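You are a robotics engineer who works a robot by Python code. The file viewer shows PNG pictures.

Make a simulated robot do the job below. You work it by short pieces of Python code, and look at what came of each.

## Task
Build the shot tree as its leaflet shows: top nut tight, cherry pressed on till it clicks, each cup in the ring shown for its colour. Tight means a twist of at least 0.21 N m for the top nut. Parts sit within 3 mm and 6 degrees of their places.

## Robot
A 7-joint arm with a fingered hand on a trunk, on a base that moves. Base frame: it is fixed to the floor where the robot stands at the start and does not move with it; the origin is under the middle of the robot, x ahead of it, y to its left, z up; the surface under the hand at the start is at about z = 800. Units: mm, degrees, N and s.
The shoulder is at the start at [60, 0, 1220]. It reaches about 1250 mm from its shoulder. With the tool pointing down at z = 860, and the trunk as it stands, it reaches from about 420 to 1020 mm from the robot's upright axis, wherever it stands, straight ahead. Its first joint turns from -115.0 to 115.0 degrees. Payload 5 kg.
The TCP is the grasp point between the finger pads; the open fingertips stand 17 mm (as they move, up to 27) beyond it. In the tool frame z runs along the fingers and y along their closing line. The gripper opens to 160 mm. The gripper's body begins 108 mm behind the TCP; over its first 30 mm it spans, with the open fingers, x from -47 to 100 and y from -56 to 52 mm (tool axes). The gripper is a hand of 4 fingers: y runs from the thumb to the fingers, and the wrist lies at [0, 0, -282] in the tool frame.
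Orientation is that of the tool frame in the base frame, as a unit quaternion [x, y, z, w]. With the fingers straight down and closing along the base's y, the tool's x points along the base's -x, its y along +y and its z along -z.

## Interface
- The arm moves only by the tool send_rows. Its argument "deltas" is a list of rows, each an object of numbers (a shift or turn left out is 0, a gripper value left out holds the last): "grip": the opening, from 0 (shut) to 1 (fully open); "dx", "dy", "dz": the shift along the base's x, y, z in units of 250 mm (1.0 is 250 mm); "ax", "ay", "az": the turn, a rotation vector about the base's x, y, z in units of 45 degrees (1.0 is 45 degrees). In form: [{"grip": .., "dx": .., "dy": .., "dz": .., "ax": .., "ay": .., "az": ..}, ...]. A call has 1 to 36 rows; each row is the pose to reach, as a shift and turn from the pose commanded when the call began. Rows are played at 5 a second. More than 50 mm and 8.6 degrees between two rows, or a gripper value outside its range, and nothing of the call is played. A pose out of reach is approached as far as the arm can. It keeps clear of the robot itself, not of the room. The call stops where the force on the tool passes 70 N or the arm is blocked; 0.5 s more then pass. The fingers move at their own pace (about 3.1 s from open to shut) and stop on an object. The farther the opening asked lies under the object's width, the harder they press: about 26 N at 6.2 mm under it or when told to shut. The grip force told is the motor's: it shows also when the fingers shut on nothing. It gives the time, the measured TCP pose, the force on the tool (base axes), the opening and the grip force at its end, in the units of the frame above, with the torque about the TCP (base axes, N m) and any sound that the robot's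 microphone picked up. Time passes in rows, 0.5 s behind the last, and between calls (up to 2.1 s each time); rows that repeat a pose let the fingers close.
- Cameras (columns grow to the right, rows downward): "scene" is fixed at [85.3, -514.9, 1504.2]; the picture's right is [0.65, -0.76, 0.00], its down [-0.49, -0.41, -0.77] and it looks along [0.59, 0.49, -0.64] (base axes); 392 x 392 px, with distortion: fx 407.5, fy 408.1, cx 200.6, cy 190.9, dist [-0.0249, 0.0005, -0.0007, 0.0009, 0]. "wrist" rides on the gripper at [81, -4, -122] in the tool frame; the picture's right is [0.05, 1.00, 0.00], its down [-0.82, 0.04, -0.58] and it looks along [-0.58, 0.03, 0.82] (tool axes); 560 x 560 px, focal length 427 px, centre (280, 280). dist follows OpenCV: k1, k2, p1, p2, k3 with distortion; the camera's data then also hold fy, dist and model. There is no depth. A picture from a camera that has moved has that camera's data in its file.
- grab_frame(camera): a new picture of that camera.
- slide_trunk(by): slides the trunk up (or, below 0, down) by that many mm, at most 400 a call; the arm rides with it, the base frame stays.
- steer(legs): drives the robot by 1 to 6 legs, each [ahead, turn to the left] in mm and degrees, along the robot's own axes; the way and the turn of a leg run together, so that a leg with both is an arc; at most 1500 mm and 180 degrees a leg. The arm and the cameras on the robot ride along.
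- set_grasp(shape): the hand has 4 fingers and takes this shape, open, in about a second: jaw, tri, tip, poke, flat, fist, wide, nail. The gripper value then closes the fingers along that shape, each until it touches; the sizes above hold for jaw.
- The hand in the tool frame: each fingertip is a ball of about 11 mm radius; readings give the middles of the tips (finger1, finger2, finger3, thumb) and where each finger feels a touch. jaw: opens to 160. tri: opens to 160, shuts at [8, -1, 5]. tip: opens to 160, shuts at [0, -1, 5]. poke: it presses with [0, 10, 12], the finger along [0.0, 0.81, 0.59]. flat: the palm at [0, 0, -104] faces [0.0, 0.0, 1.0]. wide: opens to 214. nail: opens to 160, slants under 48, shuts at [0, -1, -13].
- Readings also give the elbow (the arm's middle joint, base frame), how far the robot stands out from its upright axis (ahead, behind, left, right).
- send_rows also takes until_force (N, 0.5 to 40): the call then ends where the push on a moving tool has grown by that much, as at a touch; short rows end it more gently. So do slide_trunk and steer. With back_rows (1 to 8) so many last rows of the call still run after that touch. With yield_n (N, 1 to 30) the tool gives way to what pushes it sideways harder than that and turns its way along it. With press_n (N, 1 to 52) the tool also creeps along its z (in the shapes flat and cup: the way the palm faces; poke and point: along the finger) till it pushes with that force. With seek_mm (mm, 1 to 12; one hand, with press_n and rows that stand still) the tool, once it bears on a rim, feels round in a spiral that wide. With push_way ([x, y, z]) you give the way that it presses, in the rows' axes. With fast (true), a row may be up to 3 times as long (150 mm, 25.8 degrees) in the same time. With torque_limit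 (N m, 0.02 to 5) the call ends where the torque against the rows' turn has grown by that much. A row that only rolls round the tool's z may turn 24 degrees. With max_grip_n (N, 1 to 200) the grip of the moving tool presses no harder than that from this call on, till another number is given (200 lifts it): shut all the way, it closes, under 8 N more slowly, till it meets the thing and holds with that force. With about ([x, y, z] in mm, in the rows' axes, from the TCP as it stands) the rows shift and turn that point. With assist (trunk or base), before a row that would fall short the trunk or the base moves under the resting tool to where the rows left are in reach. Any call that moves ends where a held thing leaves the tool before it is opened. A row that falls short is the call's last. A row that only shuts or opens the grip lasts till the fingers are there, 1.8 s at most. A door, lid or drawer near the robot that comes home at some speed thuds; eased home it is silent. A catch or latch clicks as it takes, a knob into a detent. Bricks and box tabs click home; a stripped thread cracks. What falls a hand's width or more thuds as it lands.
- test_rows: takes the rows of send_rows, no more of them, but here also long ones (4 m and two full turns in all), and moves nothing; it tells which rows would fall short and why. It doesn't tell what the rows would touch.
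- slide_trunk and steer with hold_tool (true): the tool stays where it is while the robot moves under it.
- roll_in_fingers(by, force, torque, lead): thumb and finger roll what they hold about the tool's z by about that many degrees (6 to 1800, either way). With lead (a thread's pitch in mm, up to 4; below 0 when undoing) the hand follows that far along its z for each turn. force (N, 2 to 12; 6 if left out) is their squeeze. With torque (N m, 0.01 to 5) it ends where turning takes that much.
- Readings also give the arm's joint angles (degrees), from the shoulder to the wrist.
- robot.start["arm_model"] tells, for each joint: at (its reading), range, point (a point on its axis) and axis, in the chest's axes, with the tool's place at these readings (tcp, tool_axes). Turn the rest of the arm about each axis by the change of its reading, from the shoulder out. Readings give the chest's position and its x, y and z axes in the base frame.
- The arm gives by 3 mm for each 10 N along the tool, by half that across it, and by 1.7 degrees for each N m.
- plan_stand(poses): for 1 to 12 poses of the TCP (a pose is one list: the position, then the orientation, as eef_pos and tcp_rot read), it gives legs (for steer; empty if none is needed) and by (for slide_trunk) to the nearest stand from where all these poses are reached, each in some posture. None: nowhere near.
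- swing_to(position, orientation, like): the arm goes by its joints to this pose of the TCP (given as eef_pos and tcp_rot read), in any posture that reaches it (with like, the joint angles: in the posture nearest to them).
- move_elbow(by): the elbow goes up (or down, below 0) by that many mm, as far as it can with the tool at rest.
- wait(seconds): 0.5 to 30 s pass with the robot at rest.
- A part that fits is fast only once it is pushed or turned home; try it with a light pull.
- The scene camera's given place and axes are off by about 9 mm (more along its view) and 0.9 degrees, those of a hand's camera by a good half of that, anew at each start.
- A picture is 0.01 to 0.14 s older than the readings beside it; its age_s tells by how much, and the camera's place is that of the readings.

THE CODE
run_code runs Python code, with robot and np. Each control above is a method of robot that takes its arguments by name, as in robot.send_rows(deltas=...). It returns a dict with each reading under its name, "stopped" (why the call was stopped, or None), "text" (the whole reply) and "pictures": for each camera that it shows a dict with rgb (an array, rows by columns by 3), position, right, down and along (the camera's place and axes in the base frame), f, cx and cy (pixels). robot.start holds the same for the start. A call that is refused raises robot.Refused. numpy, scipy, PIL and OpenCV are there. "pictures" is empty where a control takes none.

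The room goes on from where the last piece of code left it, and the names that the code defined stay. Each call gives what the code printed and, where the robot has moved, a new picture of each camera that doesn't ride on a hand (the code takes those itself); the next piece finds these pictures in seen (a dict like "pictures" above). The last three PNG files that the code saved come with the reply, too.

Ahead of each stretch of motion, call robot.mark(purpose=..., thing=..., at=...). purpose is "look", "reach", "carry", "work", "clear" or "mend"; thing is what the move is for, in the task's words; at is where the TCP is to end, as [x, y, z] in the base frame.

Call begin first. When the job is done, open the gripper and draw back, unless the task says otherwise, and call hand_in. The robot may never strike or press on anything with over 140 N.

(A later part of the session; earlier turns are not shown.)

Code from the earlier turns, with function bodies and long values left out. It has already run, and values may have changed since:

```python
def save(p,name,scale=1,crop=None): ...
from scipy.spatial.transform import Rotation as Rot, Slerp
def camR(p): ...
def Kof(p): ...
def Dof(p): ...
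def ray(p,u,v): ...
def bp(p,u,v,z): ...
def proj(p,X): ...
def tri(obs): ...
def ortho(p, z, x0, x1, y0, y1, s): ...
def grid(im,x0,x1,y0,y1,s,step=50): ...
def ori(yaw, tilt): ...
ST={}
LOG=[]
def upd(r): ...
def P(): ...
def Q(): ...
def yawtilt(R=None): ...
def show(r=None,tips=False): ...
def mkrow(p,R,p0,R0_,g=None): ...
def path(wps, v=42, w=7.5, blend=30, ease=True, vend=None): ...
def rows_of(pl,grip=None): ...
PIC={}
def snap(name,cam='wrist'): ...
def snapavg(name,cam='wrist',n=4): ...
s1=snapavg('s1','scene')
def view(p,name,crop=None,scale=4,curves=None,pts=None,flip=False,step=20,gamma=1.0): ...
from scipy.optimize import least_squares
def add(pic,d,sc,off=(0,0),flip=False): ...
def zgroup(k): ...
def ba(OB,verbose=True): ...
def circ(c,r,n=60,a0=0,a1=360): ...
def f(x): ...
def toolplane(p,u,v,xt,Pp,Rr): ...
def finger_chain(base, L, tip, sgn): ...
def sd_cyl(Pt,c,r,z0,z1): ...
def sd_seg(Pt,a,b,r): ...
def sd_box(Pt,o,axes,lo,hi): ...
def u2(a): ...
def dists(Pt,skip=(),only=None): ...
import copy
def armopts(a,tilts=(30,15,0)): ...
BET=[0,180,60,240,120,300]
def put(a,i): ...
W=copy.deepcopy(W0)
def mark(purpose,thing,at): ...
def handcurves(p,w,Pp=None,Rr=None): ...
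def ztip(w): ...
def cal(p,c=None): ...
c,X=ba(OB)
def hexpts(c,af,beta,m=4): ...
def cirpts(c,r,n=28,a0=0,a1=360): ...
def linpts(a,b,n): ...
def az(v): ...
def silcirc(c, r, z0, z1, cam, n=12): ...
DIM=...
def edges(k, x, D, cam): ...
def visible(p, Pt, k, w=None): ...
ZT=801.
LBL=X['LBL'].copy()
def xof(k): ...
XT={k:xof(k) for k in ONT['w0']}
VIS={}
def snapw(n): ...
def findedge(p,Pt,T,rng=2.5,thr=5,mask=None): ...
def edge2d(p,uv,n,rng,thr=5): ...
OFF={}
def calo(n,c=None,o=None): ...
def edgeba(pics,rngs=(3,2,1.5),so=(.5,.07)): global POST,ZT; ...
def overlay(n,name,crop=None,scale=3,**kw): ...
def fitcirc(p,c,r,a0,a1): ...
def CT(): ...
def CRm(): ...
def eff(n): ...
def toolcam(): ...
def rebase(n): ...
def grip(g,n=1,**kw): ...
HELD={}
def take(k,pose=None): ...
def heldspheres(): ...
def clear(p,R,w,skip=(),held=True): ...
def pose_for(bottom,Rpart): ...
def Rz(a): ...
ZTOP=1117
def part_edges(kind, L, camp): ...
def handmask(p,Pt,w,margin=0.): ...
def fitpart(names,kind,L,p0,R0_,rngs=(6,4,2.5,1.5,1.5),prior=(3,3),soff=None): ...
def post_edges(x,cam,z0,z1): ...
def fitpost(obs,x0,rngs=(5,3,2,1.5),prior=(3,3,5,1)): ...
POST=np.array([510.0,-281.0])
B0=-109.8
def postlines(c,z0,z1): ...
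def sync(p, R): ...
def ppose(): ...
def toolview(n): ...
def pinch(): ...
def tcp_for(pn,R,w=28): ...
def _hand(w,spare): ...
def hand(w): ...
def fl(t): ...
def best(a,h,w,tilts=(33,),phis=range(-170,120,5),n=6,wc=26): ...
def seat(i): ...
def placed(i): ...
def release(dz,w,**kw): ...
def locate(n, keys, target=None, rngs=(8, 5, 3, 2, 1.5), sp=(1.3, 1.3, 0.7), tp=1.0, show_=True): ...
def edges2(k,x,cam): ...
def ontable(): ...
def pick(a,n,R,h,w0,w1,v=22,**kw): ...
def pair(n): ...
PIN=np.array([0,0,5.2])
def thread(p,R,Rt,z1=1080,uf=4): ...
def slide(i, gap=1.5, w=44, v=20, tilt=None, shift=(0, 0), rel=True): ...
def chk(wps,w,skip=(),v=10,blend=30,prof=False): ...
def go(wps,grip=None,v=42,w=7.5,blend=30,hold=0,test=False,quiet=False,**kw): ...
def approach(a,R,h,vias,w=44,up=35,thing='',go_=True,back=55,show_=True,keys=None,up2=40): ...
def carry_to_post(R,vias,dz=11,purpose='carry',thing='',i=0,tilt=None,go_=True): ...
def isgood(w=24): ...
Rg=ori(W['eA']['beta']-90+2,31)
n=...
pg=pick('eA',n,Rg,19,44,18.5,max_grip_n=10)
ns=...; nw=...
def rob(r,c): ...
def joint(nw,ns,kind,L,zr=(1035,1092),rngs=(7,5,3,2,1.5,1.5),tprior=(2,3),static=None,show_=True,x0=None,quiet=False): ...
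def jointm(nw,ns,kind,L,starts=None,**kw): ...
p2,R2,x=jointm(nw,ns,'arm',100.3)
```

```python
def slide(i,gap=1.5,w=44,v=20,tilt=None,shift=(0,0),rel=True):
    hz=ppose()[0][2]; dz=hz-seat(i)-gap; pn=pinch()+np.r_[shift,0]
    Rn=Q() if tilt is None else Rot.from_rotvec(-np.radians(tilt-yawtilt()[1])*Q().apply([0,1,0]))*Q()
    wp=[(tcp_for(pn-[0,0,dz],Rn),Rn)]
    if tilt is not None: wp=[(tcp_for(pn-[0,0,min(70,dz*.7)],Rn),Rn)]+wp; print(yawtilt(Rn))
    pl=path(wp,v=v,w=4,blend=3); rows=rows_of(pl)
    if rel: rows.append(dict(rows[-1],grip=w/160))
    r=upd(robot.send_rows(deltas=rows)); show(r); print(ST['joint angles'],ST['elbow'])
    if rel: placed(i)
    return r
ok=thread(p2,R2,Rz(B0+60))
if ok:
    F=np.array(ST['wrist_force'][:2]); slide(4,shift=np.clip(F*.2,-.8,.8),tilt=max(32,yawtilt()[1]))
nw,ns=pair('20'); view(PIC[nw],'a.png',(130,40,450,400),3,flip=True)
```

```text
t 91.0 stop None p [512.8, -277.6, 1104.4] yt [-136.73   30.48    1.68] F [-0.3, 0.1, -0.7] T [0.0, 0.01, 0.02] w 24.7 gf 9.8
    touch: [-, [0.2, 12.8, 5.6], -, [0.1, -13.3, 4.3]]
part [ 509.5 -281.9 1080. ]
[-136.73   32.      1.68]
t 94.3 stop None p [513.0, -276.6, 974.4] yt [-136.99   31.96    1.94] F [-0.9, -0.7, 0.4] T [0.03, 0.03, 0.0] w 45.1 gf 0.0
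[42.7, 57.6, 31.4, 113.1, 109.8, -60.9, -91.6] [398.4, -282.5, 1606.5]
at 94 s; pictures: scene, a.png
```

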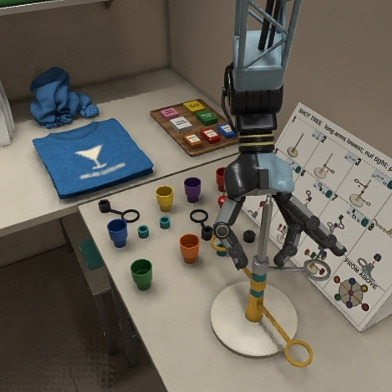

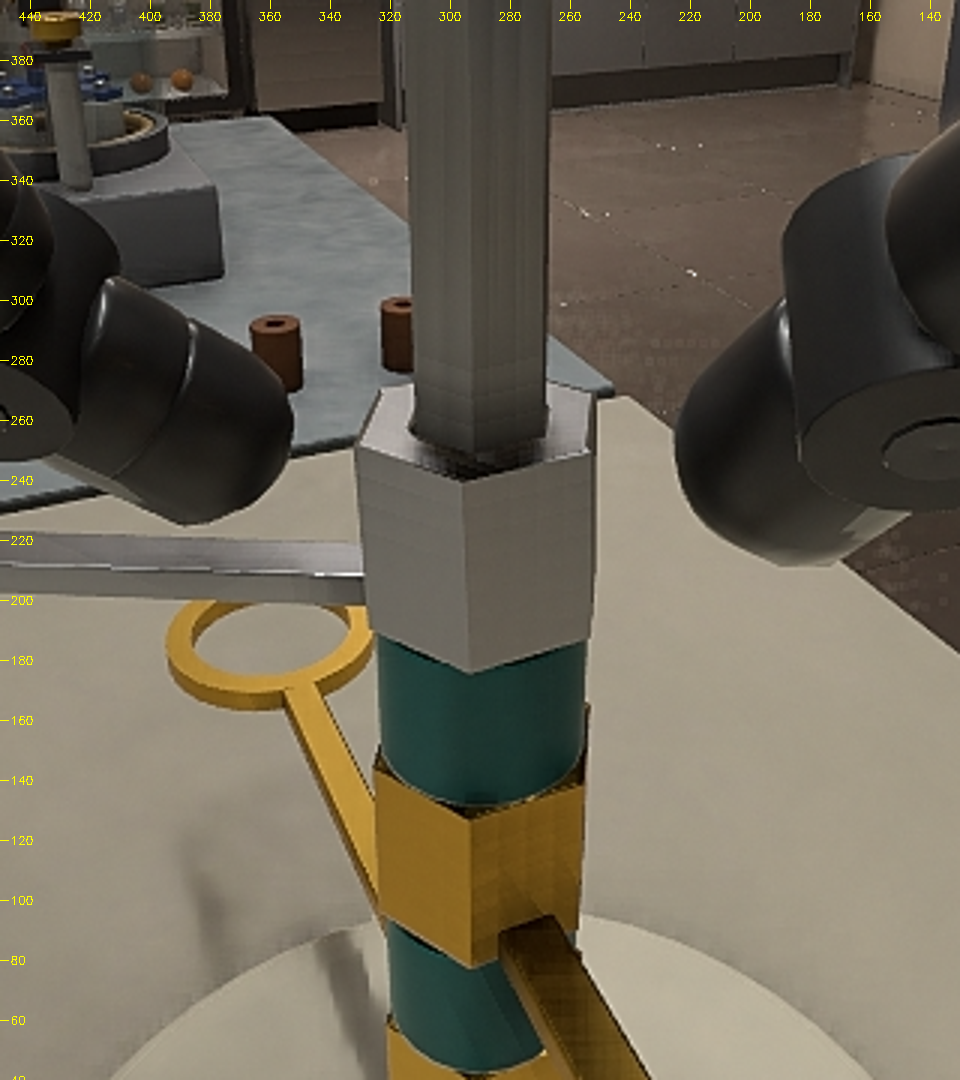

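```python
def refit(k,pics,rngs=(8,6,4,3,2,1.5),starts=((0,0,0),)):
    bestx=None
    for s0_ in starts:
        x=XT[k]+np.array(s0_,float)
        for rng in rngs:
            M=[]
            for n in pics:
                c=calo(n); Pt,T=edges2(k,x,c['position'])
                if (n,k,3) not in VIS or len(VIS[n,k,3])!=len(Pt): VIS[n,k,3]=visible(c,Pt,k)
                q,nn,ok=findedge(c,Pt,T,max(1.2,rng*.45) if 'dist' in c else rng,6); ok&=VIS[n,k,3]; M.append((c,q[ok],nn[ok],ok,x.copy()))
            def f(y):
                r=[]
                for c,q,nn,ok,x_ in M:
                    E,T=part_edges(W[k]['kind'],DIM.get('L'+k[0]),Rz(-x_[2]).apply(c['position']-np.r_[x_[:2],ZT])); r.append(((proj(c,np.r_[y[:2],ZT]+Rz(y[2]).apply(E[ok]))-q)*nn).sum(1)/.5)
                return np.r_[rob(np.concatenate(r),max(1,rng*.5)),(y-XT[k])/10]
            s=least_squares(f,x); x=s.x
        sc=np.exp(-s.fun[:-3]**2).sum()
        if bestx is None or sc>bestx[0]: bestx=(sc,x,len(s.fun))
    print(k,np.round(XT[k],1),'->',np.round(bestx[1],1),round(bestx[0]),bestx[2]); XT[k]=bestx[1]; W[k]['p']=np.r_[XT[k][:2],ZT]
    if W[k]['kind']=='arm': W[k]['beta']=XT[k][2]
refit('kA',['s19','s17'],starts=[(0,0,0),(0,0,4),(0,0,-4)])
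for k in['S1','S2','kB']: refit(k,['s19','s17'],rngs=(3,2))
def best(a,h,w,tilts=(33,),phis=range(-170,120,5),n=6,wc=26):
    out=[]
    for t in tilts:
        for ph in phis:
            R=ori(ph,t); p=tcp_for(W[a]['p']+[0,0,h],R); out.append((ph,t)+min(clear(p,R,w,(a,),False),clear(p,R,wc,(a,),False)))
    out.sort(key=lambda z:-z[2]); return out[:n]
for s_ in['S1','S2','S3']:
    for t in(30,15,0): print(s_,best(s_,16.5,42,(t,),n=5))
```

```text
kA [627.1 -64.2  51.3] -> [626.3 -64.8  56.4] 221 275
S1 [531.1  57.3  -0. ] -> [531.1  57.4   0.7] 170 203
S2 [588.   40.4  -0. ] -> [ 5.882e+02  4.040e+01 -4.000e-01] 165 191
kB [529.1 202.4 -70.4] -> [529.5 202.6 -70.7] 233 270
S1 [(-40, 30, 5.7, 'kB'), (0, 30, 4.7, 'blue'), (-30, 30, 4.3, 'kB'), (-35, 30, 4.2, 'kB'), (-5, 30, 4.2, 'kB')]
S1 [(0, 15, 13.2, 'kB'), (5, 15, 9.7, 'kB'), (-30, 15, 9.3, 'kB'), (-35, 15, 9.2, 'kB'), (10, 15, 7.5, 'kB')]
S1 [(0, 0, 12.6, 'kB'), (-30, 0, 11.6, 'yellow'), (-25, 0, 10.2, 'kB'), (5, 0, 6.7, 'kB'), (-5, 0, 4.9, 'kB')]
S2 [(-155, 30, 5.5, 'kA'), (-160, 30, 4.5, 'yellow'), (-15, 30, 4.3, 'yellow'), (-150, 30, 4.1, 'kA'), (100, 30, 2.2, 'blue')]
S2 [(20, 15, 6.7, 'kB'), (-10, 15, 5.2, 'yellow'), (25, 15, 4.0, 'blue'), (15, 15, 3.9, 'kB'), (-5, 15, 3.8, 'kB')]
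S2 [(20, 0, 13.3, 'kB'), (15, 0, 11.9, 'kB'), (25, 0, 11.9, 'kB'), (10, 0, 11.8, 'kB'), (5, 0, 11.3, 'kB')]
S3 [(-60, 30, 6.1, 'kA'), (-155, 30, 3.6, 'kA'), (-55, 30, 2.3, 'kA'), (-150, 30, 1.6, 'leaf'), (-65, 30, 1.0, 'orange')]
S3 [(-155, 15, 7.7, 'orange'), (-160, 15, 4.5, 'kA'), (-75, 15, 4.2, 'orange'), (-150, 15, 3.5, 'orange'), (-70, 15, 2.7, 'gA')]
S3 [(-165, 0, 4.4, 'kA'), (-160, 0, 3.9, 'orange'), (15, 0, 2.5, 'orange'), (10, 0, 1.8, 'kA'), (-170, 0, 1.0, 'kA')]
at 94 s; pictures: none, as the robot has not moved
```

```python
Wk=copy.deepcopy(W)
def put(a,i):
    W[a]['p']=np.r_[POST,seat(i)]
    if W[a]['kind']=='arm': W[a]['beta']=B0+BET[i//2]
def armopts(a,tilts=(0,8,15,22,30),dev=(-10,-5,0,5,10),h=18):
    for rel in(90,-90,30,-30,150,-150):
        ph=(W[a]['beta']-rel+180)%360-180
        o=best(a,h+(1.5 if abs(rel)==90 else 0),40,tilts,[round(ph+d) for d in dev],n=3)
        if o[0][2]>2: print('   ',a,'rel',rel,'phi',round(ph),o)
put('S1',5); armopts('eB',tilts=(-10,-5,0,5,10)); put('eB',6)
print(best('S2',16,42,(0,10),n=4)); put('S2',7)
armopts('kA'); armopts('kB'); put('kA',8)
for t in(0,15,30): print(best('S3',16,42,(t,),n=4))
put('S3',9); put('kB',10)
for t in(0,15,30): print('nut',best('nut',16,46,(t,),n=4,wc=30),'cherry',best('cherry',24,46,(t,),n=4,wc=30))
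W=Wk
```

```text
eB rel 150 phi 10 [(10, 0, 13.9, 'wall'), (15, 0, 12.3, 'leaf'), (20, 0, 10.2, 'leaf')]
[(20, 0, 12.8, 'kB'), (-125, 0, 11.8, 'kA'), (15, 0, 11.4, 'kB'), (25, 0, 11.4, 'kB')]
    kA rel -90 phi 146 [(141, 8, 4.2, 'S3'), (136, 22, 4.0, 'S3'), (136, 15, 3.9, 'orange')]
    kA rel 30 phi 26 [(36, 0, 21.9, 'S3'), (31, 0, 18.7, 'yellow'), (31, 8, 16.0, 'gA')]
    kA rel -150 phi -154 [(-144, 15, 3.9, 'nut'), (-144, 22, 3.9, 'nut'), (-144, 8, 3.2, 'nut')]
    kB rel 90 phi -161 [(-166, 0, 12.4, 'yellow'), (-171, 22, 12.2, 'yellow'), (-171, 15, 11.0, 'blue')]
    kB rel -90 phi 19 [(29, 30, 6.5, 'shirt'), (24, 30, 4.0, 'shirt'), (24, 22, 3.4, 'shirt')]
    kB rel 30 phi -101 [(-106, 15, 25.3, 'yellow'), (-101, 0, 23.2, 'shirt'), (-106, 8, 22.6, 'yellow')]
    kB rel -150 phi 79 [(84, 8, 55.3, 'shirt'), (79, 8, 53.5, 'shirt'), (84, 0, 52.8, 'shirt')]
[(0, 0, 16.8, 'gA'), (5, 0, 14.0, 'orange'), (-5, 0, 12.9, 'gA'), (-10, 0, 8.5, 'gA')]
[(-165, 15, 16.4, 'orange'), (-170, 15, 15.4, 'base'), (-160, 15, 12.1, 'orange'), (-155, 15, 7.7, 'orange')]
[(-170, 30, 18.4, 'leaf'), (-165, 30, 16.2, 'leaf'), (-160, 30, 10.5, 'leaf'), (-55, 30, 9.4, 'gA')]
nut [(10, 0, 11.7, 'cherry'), (15, 0, 10.7, 'leaf'), (20, 0, 7.8, 'leaf'), (115, 0, 5.5, 'leaf')] cherry [(80, 0, 15.4, 'red'), (75, 0, 15.1, 'yellow'), (85, 0, 10.7, 'red'), (90, 0, 5.7, 'red')]
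nut [(25, 15, 4.7, 'leaf'), (30, 15, 3.1, 'leaf'), (-25, 15, 2.3, 'cherry'), (35, 15, 1.9, 'leaf')] cherry [(90, 15, 12.7, 'red'), (85, 15, 11.8, 'leaf'), (95, 15, 8.2, 'red'), (80, 15, 6.6, 'leaf')]
nut [(-25, 30, -2.0, 'cherry'), (-30, 30, -7.5, 'cherry'), (20, 30, -7.6, 'gA'), (-5, 30, -9.2, 'gA')] cherry [(-110, 30, 1.7, 'purple'), (90, 30, -0.1, 'leaf'), (-105, 30, -0.9, 'red'), (95, 30, -1.1, 'leaf')]
at 94 s; pictures: none, as the robot has not moved
```

```python
Rg=ori(0,15)
n=approach('S1',Rg,16,[([575,-170,1030],ori(-105,28)),([545,20,960],ori(-15,17))],w=42,back=50,thing='third spacer',keys=['S1','S2','kA','gA'][:3],go_=False)
```

```text
grasp [529.8  57.4 821.2] (13.2, 'kB') (16.7, 'blue')
clearances [('eA', (4.1, [515.0, -275.0, 979.0])), ('post', (14.1, [522.0, -267.0, 995.0])), ('blue', (19.8, [530.0, 57.0, 856.0])), ('orange', (81.3, [542.0, 27.0, 946.0]))] wrist dist 432 603
22 every row is in reach
at 94 s; pictures: scene
```

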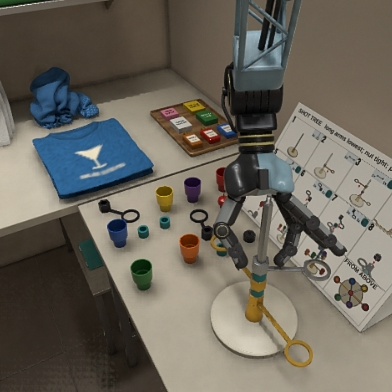

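```python
n=approach('S1',Rg,16,[([575,-170,1030],ori(-105,28)),([545,20,960],ori(-15,17))],w=42,back=50,thing='third spacer',keys=['S1','S2','kA'])
```

```text
grasp [529.8  57.4 821.2] (13.2, 'kB') (16.7, 'blue')
clearances [('eA', (4.1, [515.0, -275.0, 979.0])), ('post', (14.1, [522.0, -267.0, 995.0])), ('blue', (19.8, [530.0, 57.0, 856.0])), ('orange', (81.3, [542.0, 27.0, 946.0]))] wrist dist 432 603
22 every row is in reach
t 99.1 stop None p [529.5, 57.1, 856.4] yt [ 0.1  14.82 -0.13] F [0.6, -0.5, 1.0] T [-0.02, 0.01, -0.05] w 42.9 gf 0.1
[26.7, 69.1, 33.8, 132.3, 42.1, -42.3, -145.2] [498.5, -196.2, 1514.0]
cam [-0.53  0.16 -0.38  0.04  0.04  0.02] target [ 0.29 -0.14  0.  ] {'S1': (85, 0.16), 'S2': (84, 0.15), 'kA': (32, 0.24)}
at 99 s; pictures: scene, a.png
```

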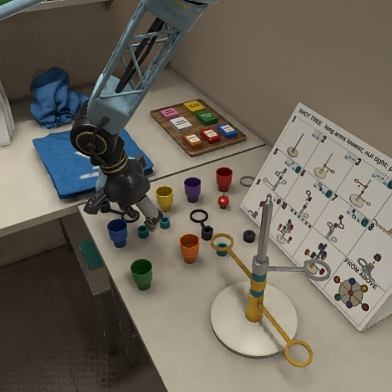

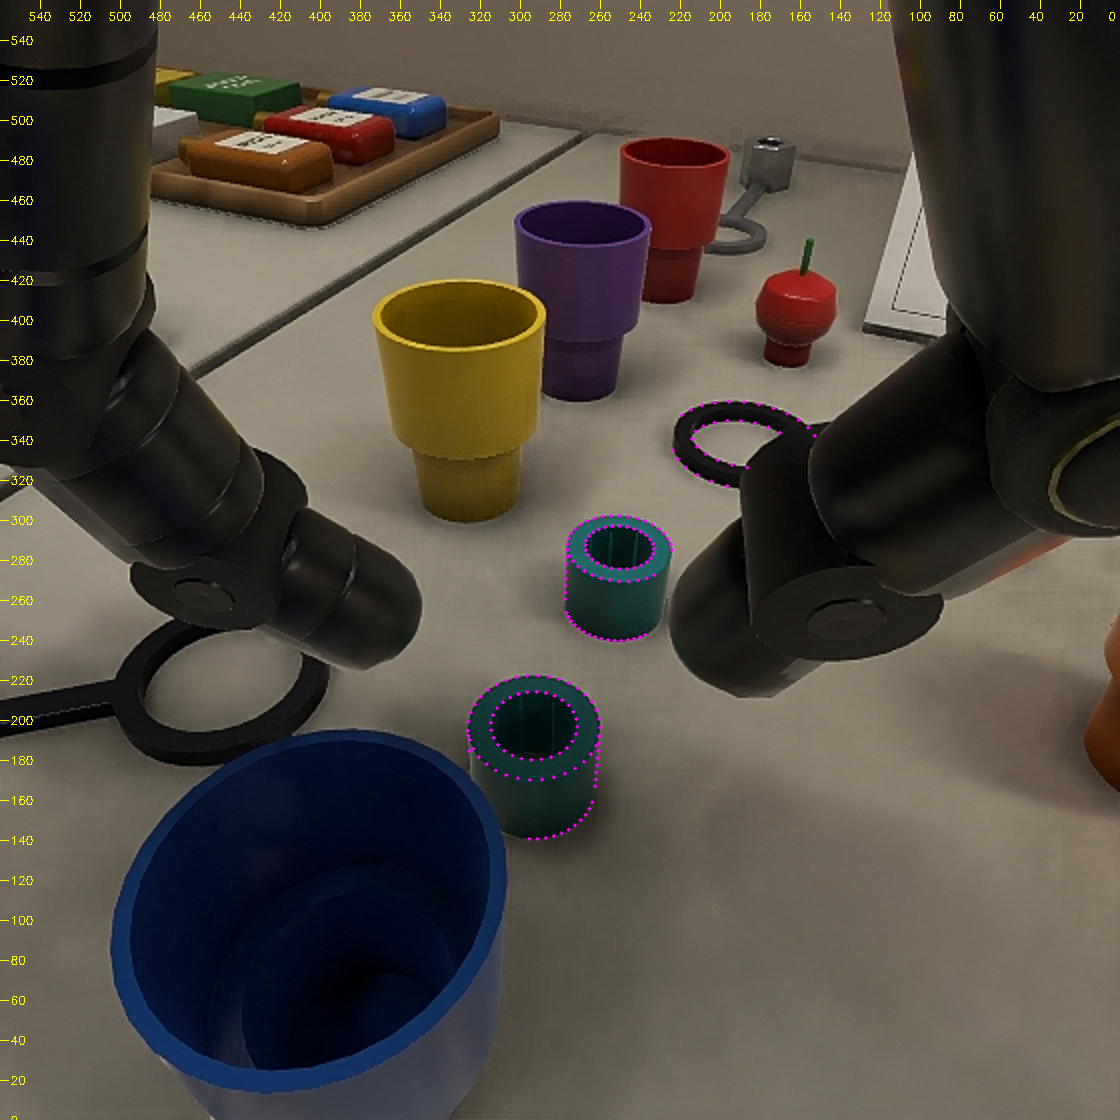

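```python
pg=pick('S1',n,Rg,16,42,18.5,max_grip_n=10)
if isgood():
    take('S1',(pg,Rg)); HELD['t']=HELD['t']+[0,0,-1.]
    if carry_to_post(Rz(-5),[(P()+[0,0,110],Q()),([515,-130,1115],ori(-3,15))],thing='third spacer',i=5):
        nw,ns=pair('21'); p2,R2,x=jointm(nw,ns,'sp',0,starts=[(0,0,0),(2,0,0),(-2,0,0)])
```

```text
rebase by [-0.63 -1.57 -0.67]
step [  1.2   1.7 -34.6] (13.0, 'kB') (16.9, 'blue')
t 101.6 stop None p [530.5, 58.5, 822.1] yt [ 1.100e-01  1.495e+01 -1.000e-02] F [-0.5, -0.9, 0.5] T [0.01, -0.02, 0.02] w 24.5 gf 10.1
    touch: [-, [-0.9, 12.4, 6.4], -, [2.0, -13.3, 3.3]]
   tips [[29.9, 111.7, -5.3], [0.5, 19.6, 5.4], [-30.6, 110.7, -3.6], [-0.5, -23.5, 3.0]] J [26.4, 73.7, 32.6, 129.5, 39.3, -43.6, -144.7]
to [ 508.9 -280.9 1148.1] [-5. 15.  0.]
clearances [('post', (7.0, [509.0, -281.0, 1148.0])), ('blue', (17.8, [530.0, 58.0, 827.0])), ('orange', (106.1, [527.0, 11.0, 978.0])), ('gA', (122.8, [524.0, -24.0, 1013.0]))] wrist dist 395 485
15 every row is in reach
t 105.3 stop None p [507.5, -281.4, 1148.2] yt [-4.85 15.19  0.07] F [-0.2, -0.3, 0.3] T [-0.02, -0.04, 0.01] w 24.3 gf 9.7
    touch: [-, [0.0, 12.3, 6.8], -, [2.4, -13.5, 3.4]]
[34.1, 22.0, -2.4, 132.5, 35.2, 15.3, -154.6] [247.3, -126.5, 1818.0]
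[151, 151, 150]
in hand [-0.12  0.12  0.07  0.37  0.1  -0.17] cam [-0.01 -0.81  0.28 -0.01  0.03 -0.02] [(84, 0.2), (62, 0.22)] 40 score 150
part [ 508.86 -282.44 1127.53] off post [-1.14 -1.44] ypr [-4.89  0.09 -0.32] tcp-reading [ 0.13 -1.08 -0.57]
at 105 s; pictures: scene, a.png, b.png
```

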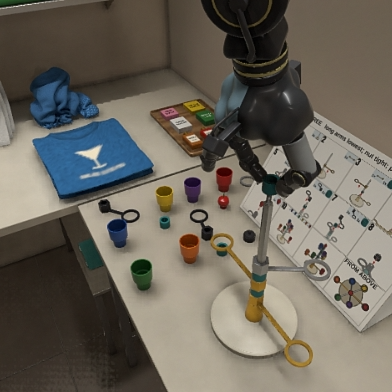

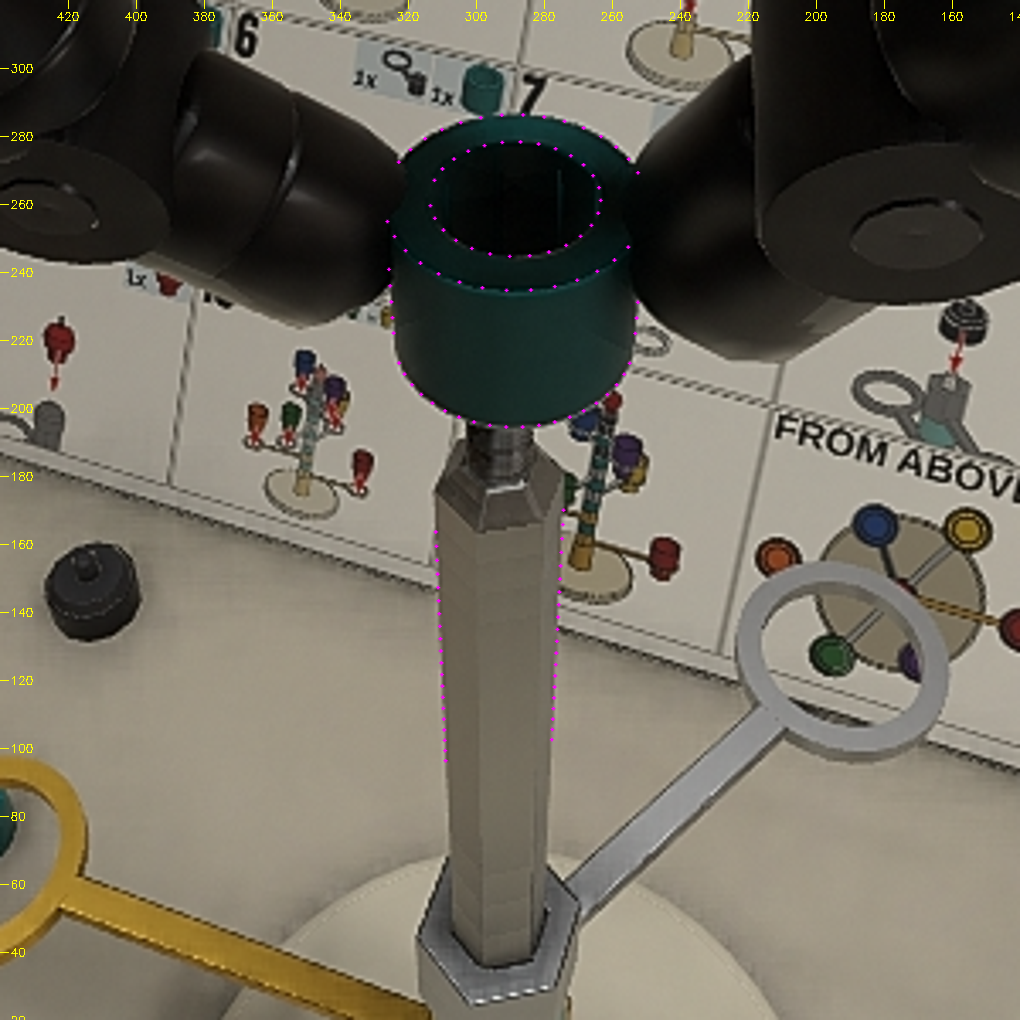

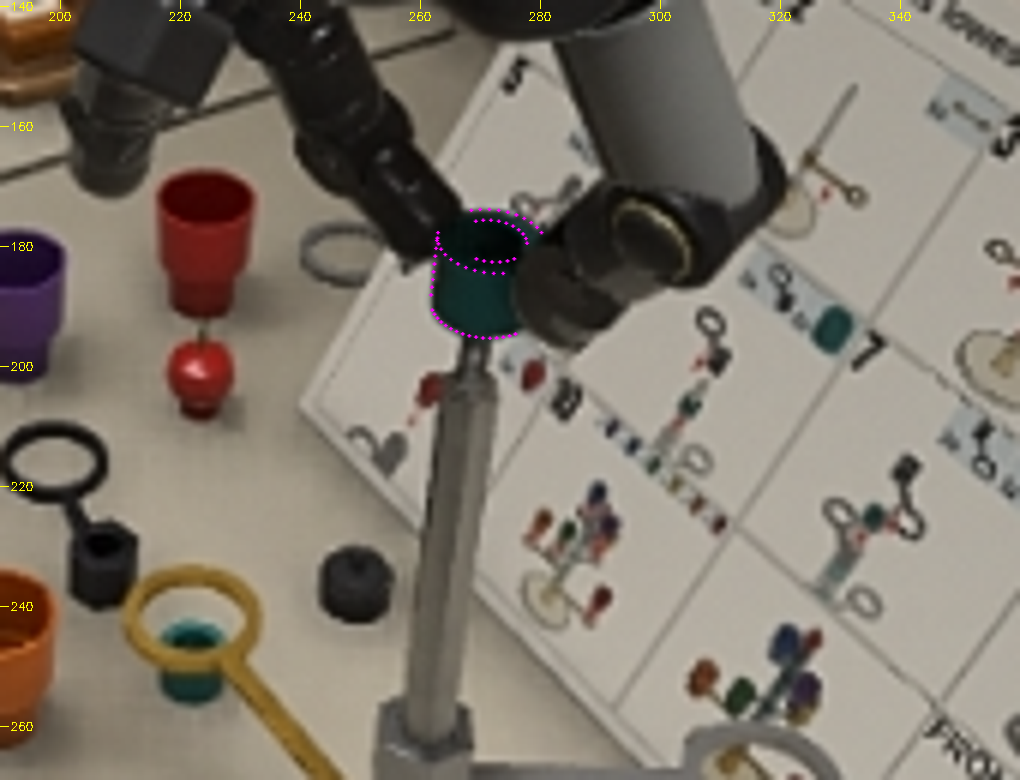

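```python
def thread_to(p,R,Rt,i,margin=6,uf=4,gap=1.):
    sync(p,R); A=pose_for(np.r_[POST,min(1121,p[2]-3)],Rt)
    t=np.radians(yawtilt(A[1])[1]); pin_h=(A[0]+A[1].apply(PIN))[2]-min(1121,p[2]-3)
    z1=max(seat(i)+gap,ZTOP-(109.2/np.cos(t)-margin)-pin_h); print('down to',z1,'seat',seat(i))
    B_=pose_for(np.r_[POST,z1],Rt)
    if not go([A,B_],v=12,blend=3,test=True): return False
    r=go([A,B_],v=12,blend=3,until_force=uf); print('part',np.round(ppose()[0],1),ST['joint angles'],ST['elbow'])
    return r['stopped'] is None
ok=thread_to(p2,R2,Rz(-5),5)
nw,ns=pair('22'); view(PIC[nw],'a.png',(100,40,480,560),2,flip=True)
```

```text
down to 994.1463642251533 seat 972.0
13 every row is in reach
t 111.2 stop None p [509.9, -279.7, 1015.6] yt [-4.86 15.19 -0.05] F [-0.8, 0.8, 0.5] T [0.0, 0.0, -0.01] w 22.6 gf 9.7
    touch: [-, [-1.5, 12.7, 4.6], -, [1.4, -11.3, 3.0]]
part [ 511.3 -280.8  994.9] [49.6, 39.7, 15.3, 131.7, 23.3, -3.3, -147.3] [298.5, -262.4, 1728.4]
at 111 s; pictures: scene, a.png
```

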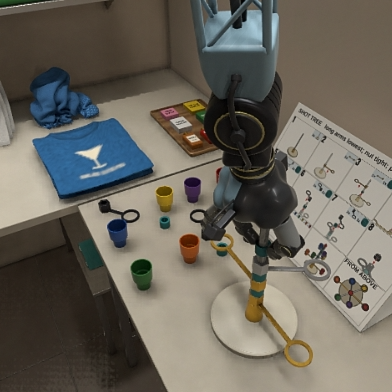

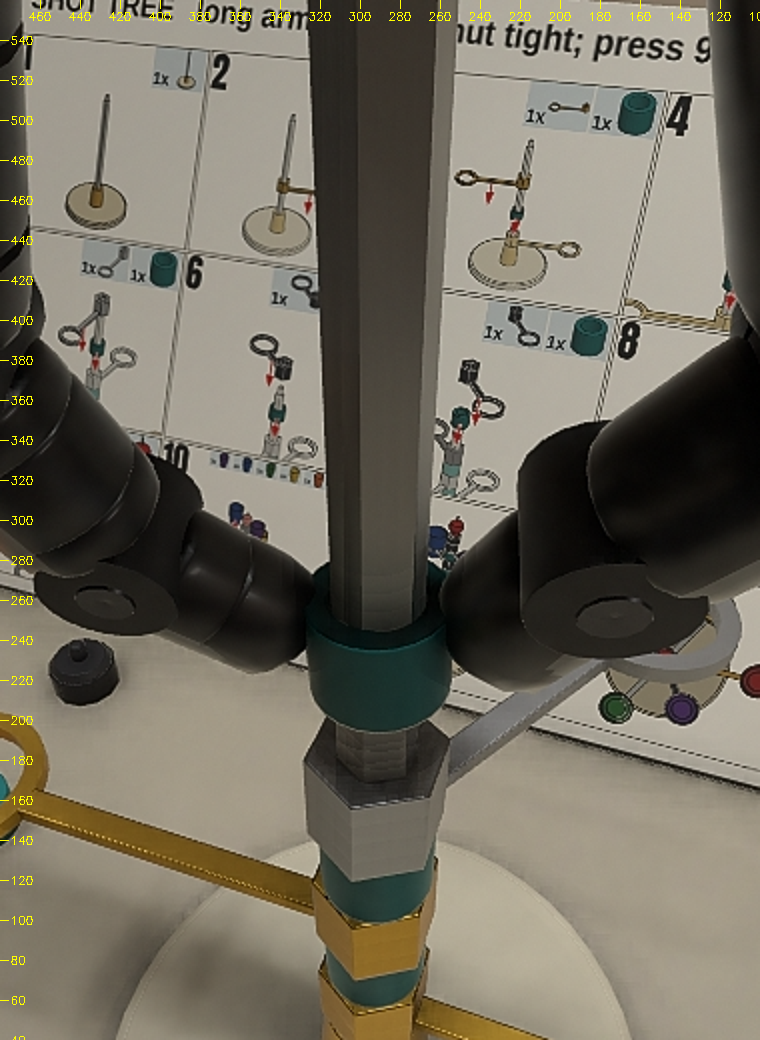

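```python
AM=robot.start['arm_model']
def fk(J,chest):
    R=Rot.identity(); t=np.zeros(3); fr=[]
    for i in range(7):
        p=R.apply(AM['point'][i])+t; a=R.apply(AM['axis'][i]); d=Rot.from_rotvec(a/np.linalg.norm(a)*np.radians(J[i]-AM['at'][i]))
        R=d*R; t=d.apply(t-p)+p; fr.append((p+chest,a,R,t+chest))
    return fr,R.apply(AM['tcp'])+t+chest
fr,tc_=fk(ST['joint angles'],np.array(ST['chest position'])); print(tc_,P())
def wristcurves(c,J,chest):
    fr,_=fk(J,chest); w,a=fr[5][0],fr[5][1]; f=fr[4][1]; g=np.cross(a,f); C=[]
    th=np.linspace(0,2*np.pi,30)
    for s in(-55,55): C.append(proj(c,w+a*s+50*(np.outer(np.cos(th),f)+np.outer(np.sin(th),g))))
    for d in(-80,-200):
        C.append(proj(c,[w+f*d+a*45*i+g*45*j for i,j in[(1,1),(1,-1),(-1,-1),(-1,1),(1,1)]]))
    return C
L_=[l for l in LOG if abs(l['time']-51.1)<.06][0]
view(PIC['s22'],'a.png',(170,0,330,200),6,curves=wristcurves(calo('s22'),ST['joint angles'],np.array(ST['chest position'])))
L_=[l for l in LOG if abs(l['time']-94.3)<.06][0]
view(PIC['s20'],'b.png',(170,0,330,200),6,curves=wristcurves(calo('s20'),L_['joint angles'],np.array(L_['chest position'])))
view(s1,'c.png',(280,90,320,130),20)
```

```text
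[ 508.50598967 -278.80236798 1014.0361617 ] [ 509.9 -279.7 1015.6]
at 111 s; pictures: a.png, b.png, c.png
```

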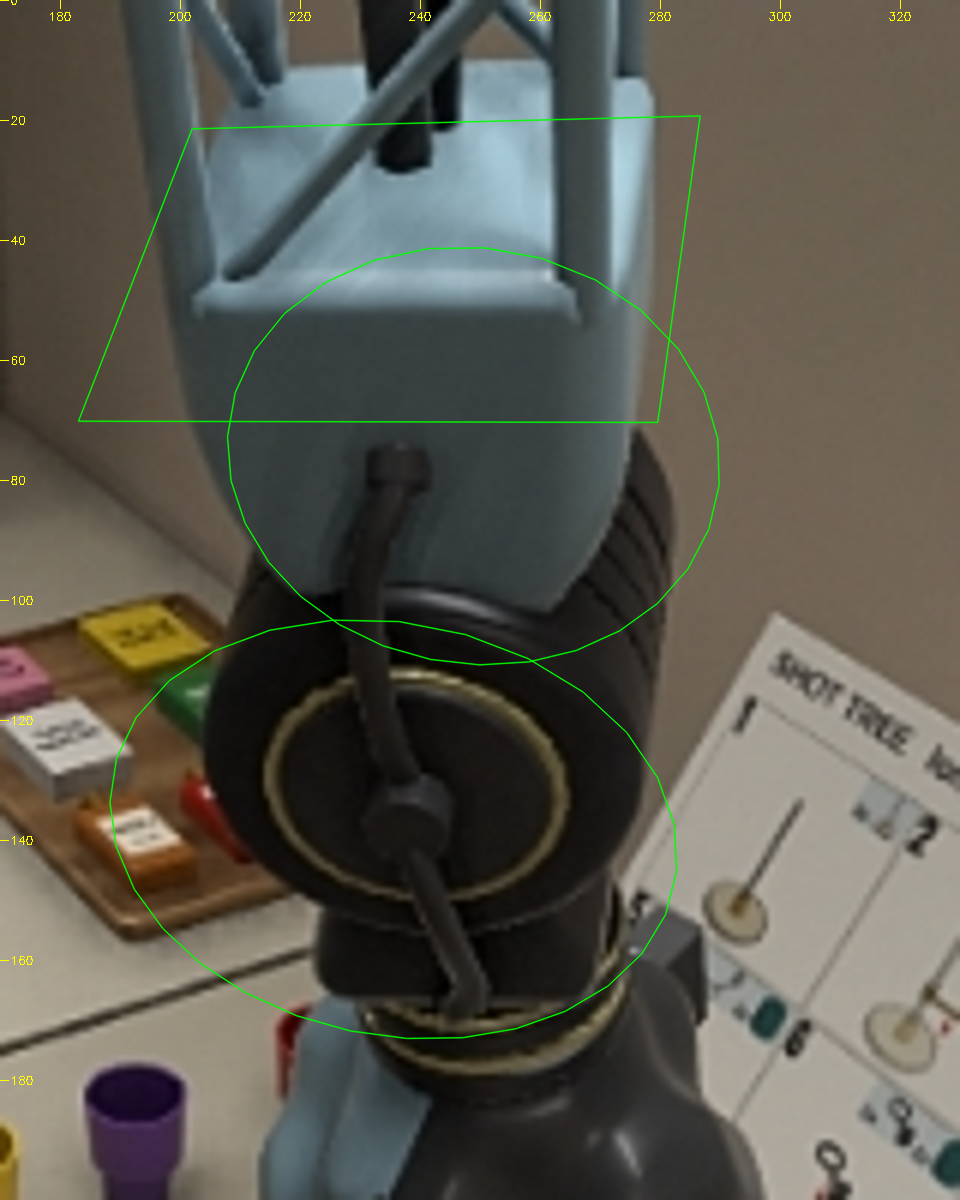

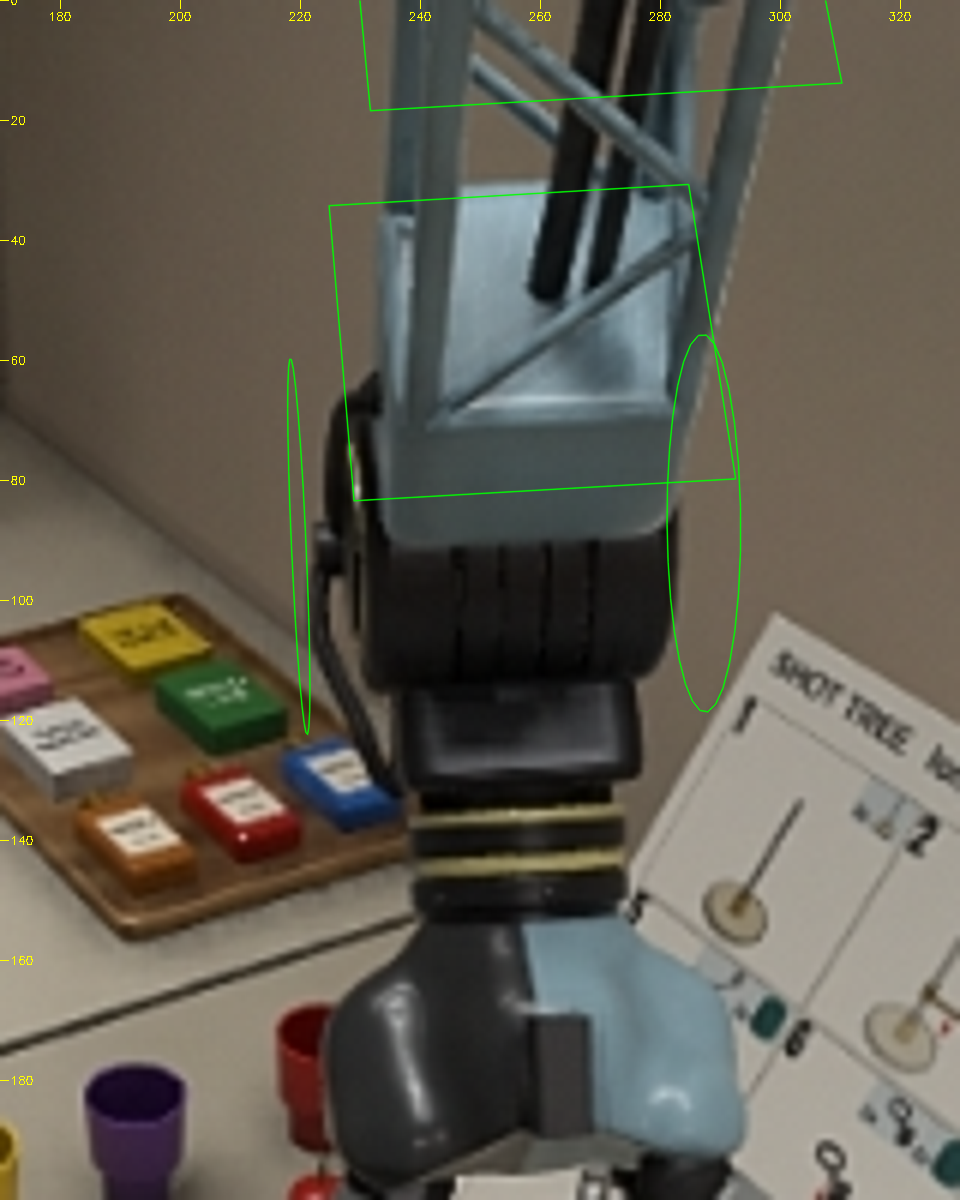

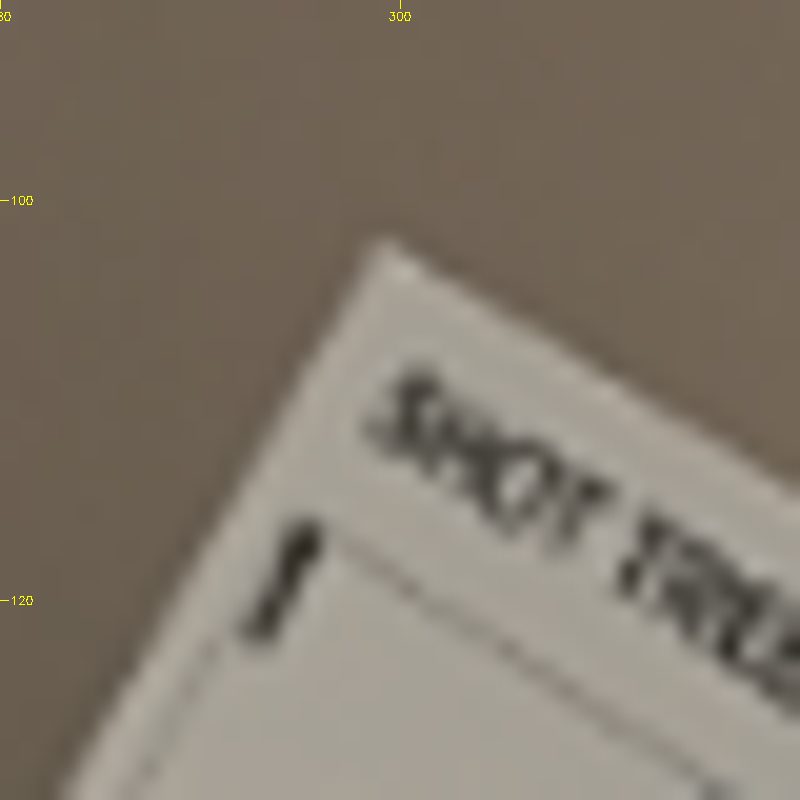

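```python
cs=calo('s1'); e_=X['LBR']-X['LBL']; e_[2]=0; e_/=np.linalg.norm(e_); d=ray(cs,299.1,101.7); o=cs['position']; TL=o+d*np.dot(X['LBL']-o,e_)/np.dot(d,e_); print(TL)
lu=TL-LBL; LH=np.linalg.norm(lu); lu/=LH; le=e_; ln=np.cross(le,lu)
def letgo(i,thing,w=42):
    mark('clear',thing,P()+[0,0,135]); r=upd(robot.send_rows(deltas=[dict(grip=w/160)])); show(r); placed(i)
letgo(5,'third spacer')
nw,ns=pair('23'); view(PIC[nw],'b.png',(100,40,480,400),2,flip=True)
Rg=ori(W['eB']['beta']-150,0)
vias=[(P()+[0,0,140],Q()),([600,-190,1160],ori(0,11)),([860,0,1010],Rg)]
n=approach('eB',Rg,17,vias,w=42,back=0,thing='second middle (grey) arm',keys=['eB'],go_=False,up2=30)
go([(tcp_for(W['eB']['p']+[0,0,17],Rg),Rg)],test=True)
```

```text
[ 902.64701931 -113.23418682 1066.79840028]
t 112.7 stop None p [510.2, -279.7, 1015.1] yt [-4.86 15.19 -0.05] F [1.2, -0.3, 0.1] T [0.02, -0.03, 0.01] w 40.9 gf 0.0
    mean force: [-0.25, -0.06, 0.08]
grasp [962.5 -47.3 822.3] (13.3, 'leaf') (14.0, 'wall')
clearances [('post', (8.0, [510.0, -280.0, 1020.0])), ('leaf', (12.6, [957.0, -45.0, 886.0]))] wrist dist 465 933
21 every row is in reach
15 every row is in reach
at 113 s; pictures: scene, b.png
```

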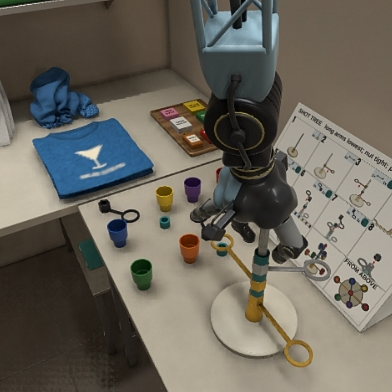

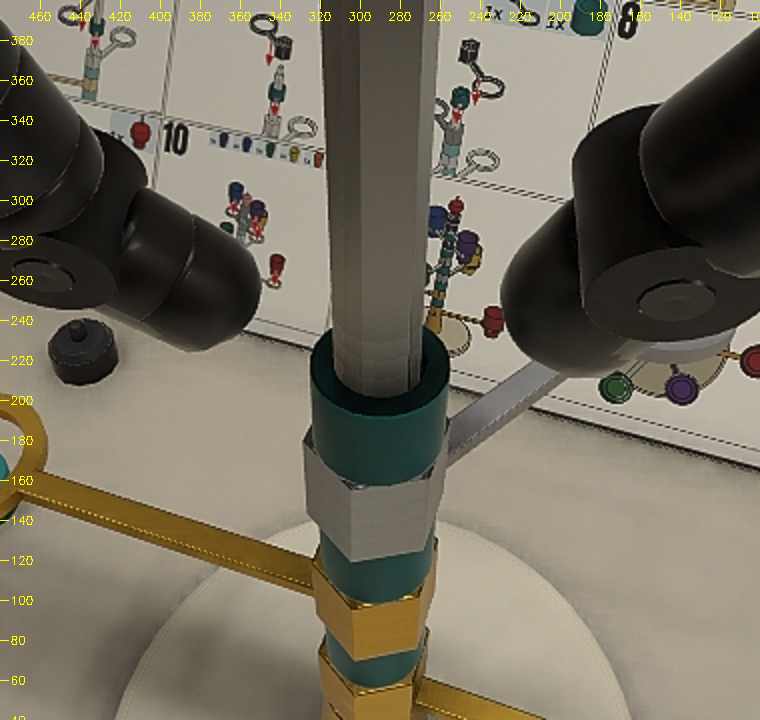

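```python
vias=[(P()+[0,0,140],Q()),([600,-190,1160],ori(0,11)),([870,10,1010],Rg)]
n=approach('eB',Rg,17,vias,w=42,back=0,thing='second middle (grey) arm',keys=['eB'],up2=30)
```

```text
grasp [962.5 -47.3 822.3] (13.3, 'leaf') (14.0, 'wall')
clearances [('post', (8.0, [510.0, -280.0, 1020.0])), ('leaf', (13.1, [962.0, -47.0, 878.0]))] wrist dist 465 933
21 every row is in reach
t 117.4 stop None p [962.6, -47.4, 856.5] yt [ 9.52 -0.11  0.01] F [-0.5, 0.3, -0.5] T [0.0, -0.03, 0.0] w 40.9 gf 0.1
[2.6, 85.5, -1.1, 39.3, 1.3, 55.2, -102.9] [559.2, -24.7, 1364.4]
cam [ 2.23 -1.28 -0.29  0.09 -0.04 -0.01] target [-0.17  0.2   0.05] {'eB': (103, 0.27)}
at 117 s; pictures: scene, a.png
```

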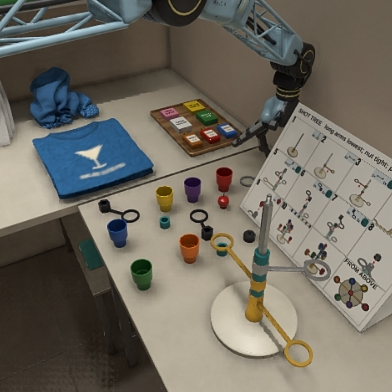

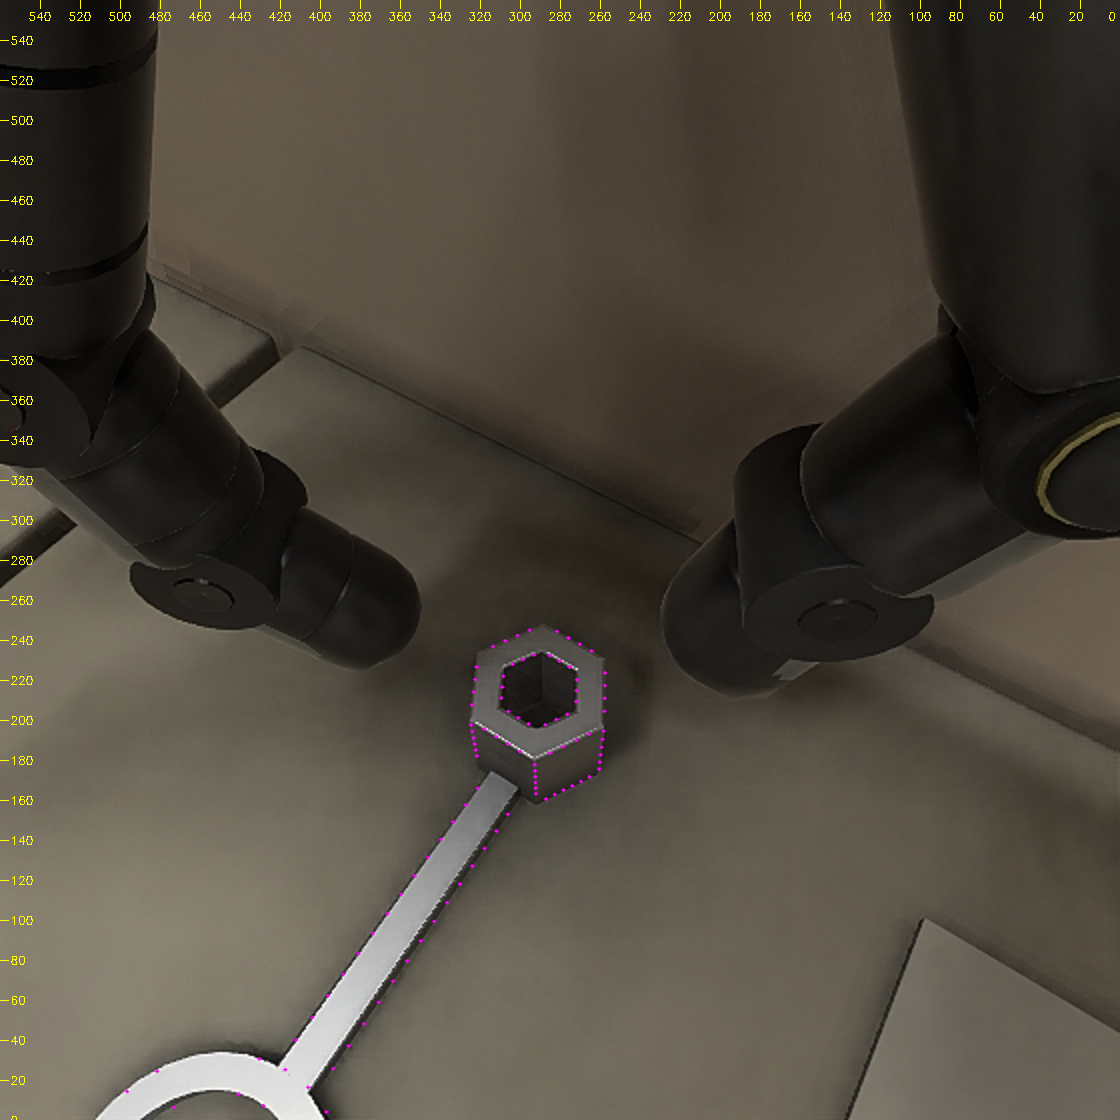

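```python
Rg=ori(W['eB']['beta']-150,0)
pg=pick('eB',n,Rg,17,42,18.5,max_grip_n=12)
if isgood():
    take('eB',(pg,Rg)); HELD['t']=HELD['t']+[0,0,-1.]
    if carry_to_post(Rz(B0+240),[(P()+[0,0,85],Q()),([870,10,1020],Q()),([640,-150,1155],ori(-12,0))],thing='second middle (grey) arm',i=6):
        nw,ns=pair('24'); p2,R2,x=jointm(nw,ns,'arm',100.3,zr=(1020,1075))
```

```text
rebase by [ 0.44 -0.78 -0.43]
step [ -0.7   1.1 -33.7] (13.4, 'leaf') (14.2, 'wall')
t 120.0 stop None p [963.0, -47.4, 821.8] yt [ 9.87  0.11 -0.01] F [0.4, -0.6, -0.1] T [0.01, -0.01, -0.01] w 23.5 gf 11.9
    touch: [-, [0.5, 12.7, 5.7], -, [0.0, -13.0, 3.1]]
   tips [[29.7, 109.2, -2.0], [0.9, 20.3, 6.1], [-29.9, 112.0, -4.4], [-0.4, -22.9, 3.1]] J [2.7, 89.7, -0.9, 34.9, 1.0, 55.5, -103.2]
to [ 510.  -281.  1149.2] [-19.8   0.    0. ]
clearances [('post', (7.0, [510.0, -281.0, 1149.0])), ('leaf', (13.4, [963.0, -47.0, 857.0])), ('wall', (13.6, [963.0, -47.0, 827.0]))] wrist dist 534 941
19 every row is in reach
t 124.3 stop None p [509.2, -279.5, 1148.9] yt [-19.92  -0.11  -0.02] F [-0.2, 0.5, -0.9] T [0.0, 0.01, -0.01] w 23.5 gf 11.7
    touch: [-, [-0.1, 13.1, 6.1], -, [-0.1, -12.8, 3.1]]
[22.7, 25.7, -10.7, 123.4, 8.7, 31.7, -109.9] [292.3, -105.7, 1801.5]
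[199, 198, 199, 191, 199, 202, 198]
in hand [-0.54 -0.03 -0.57  0.83 -1.44  0.6 ] cam [-1.89 -1.81  0.35 -0.08  0.03 -0.05] [(101, 0.26), (116, 0.17)] 40 score 199
part [ 507.65 -281.74 1129.16] off post [-2.35 -0.74] ypr [1.2947e+02 1.6200e+00 6.0000e-02] tcp-reading [-2.01 -2.02  0.89]
at 124 s; pictures: scene, a.png, b.png
```

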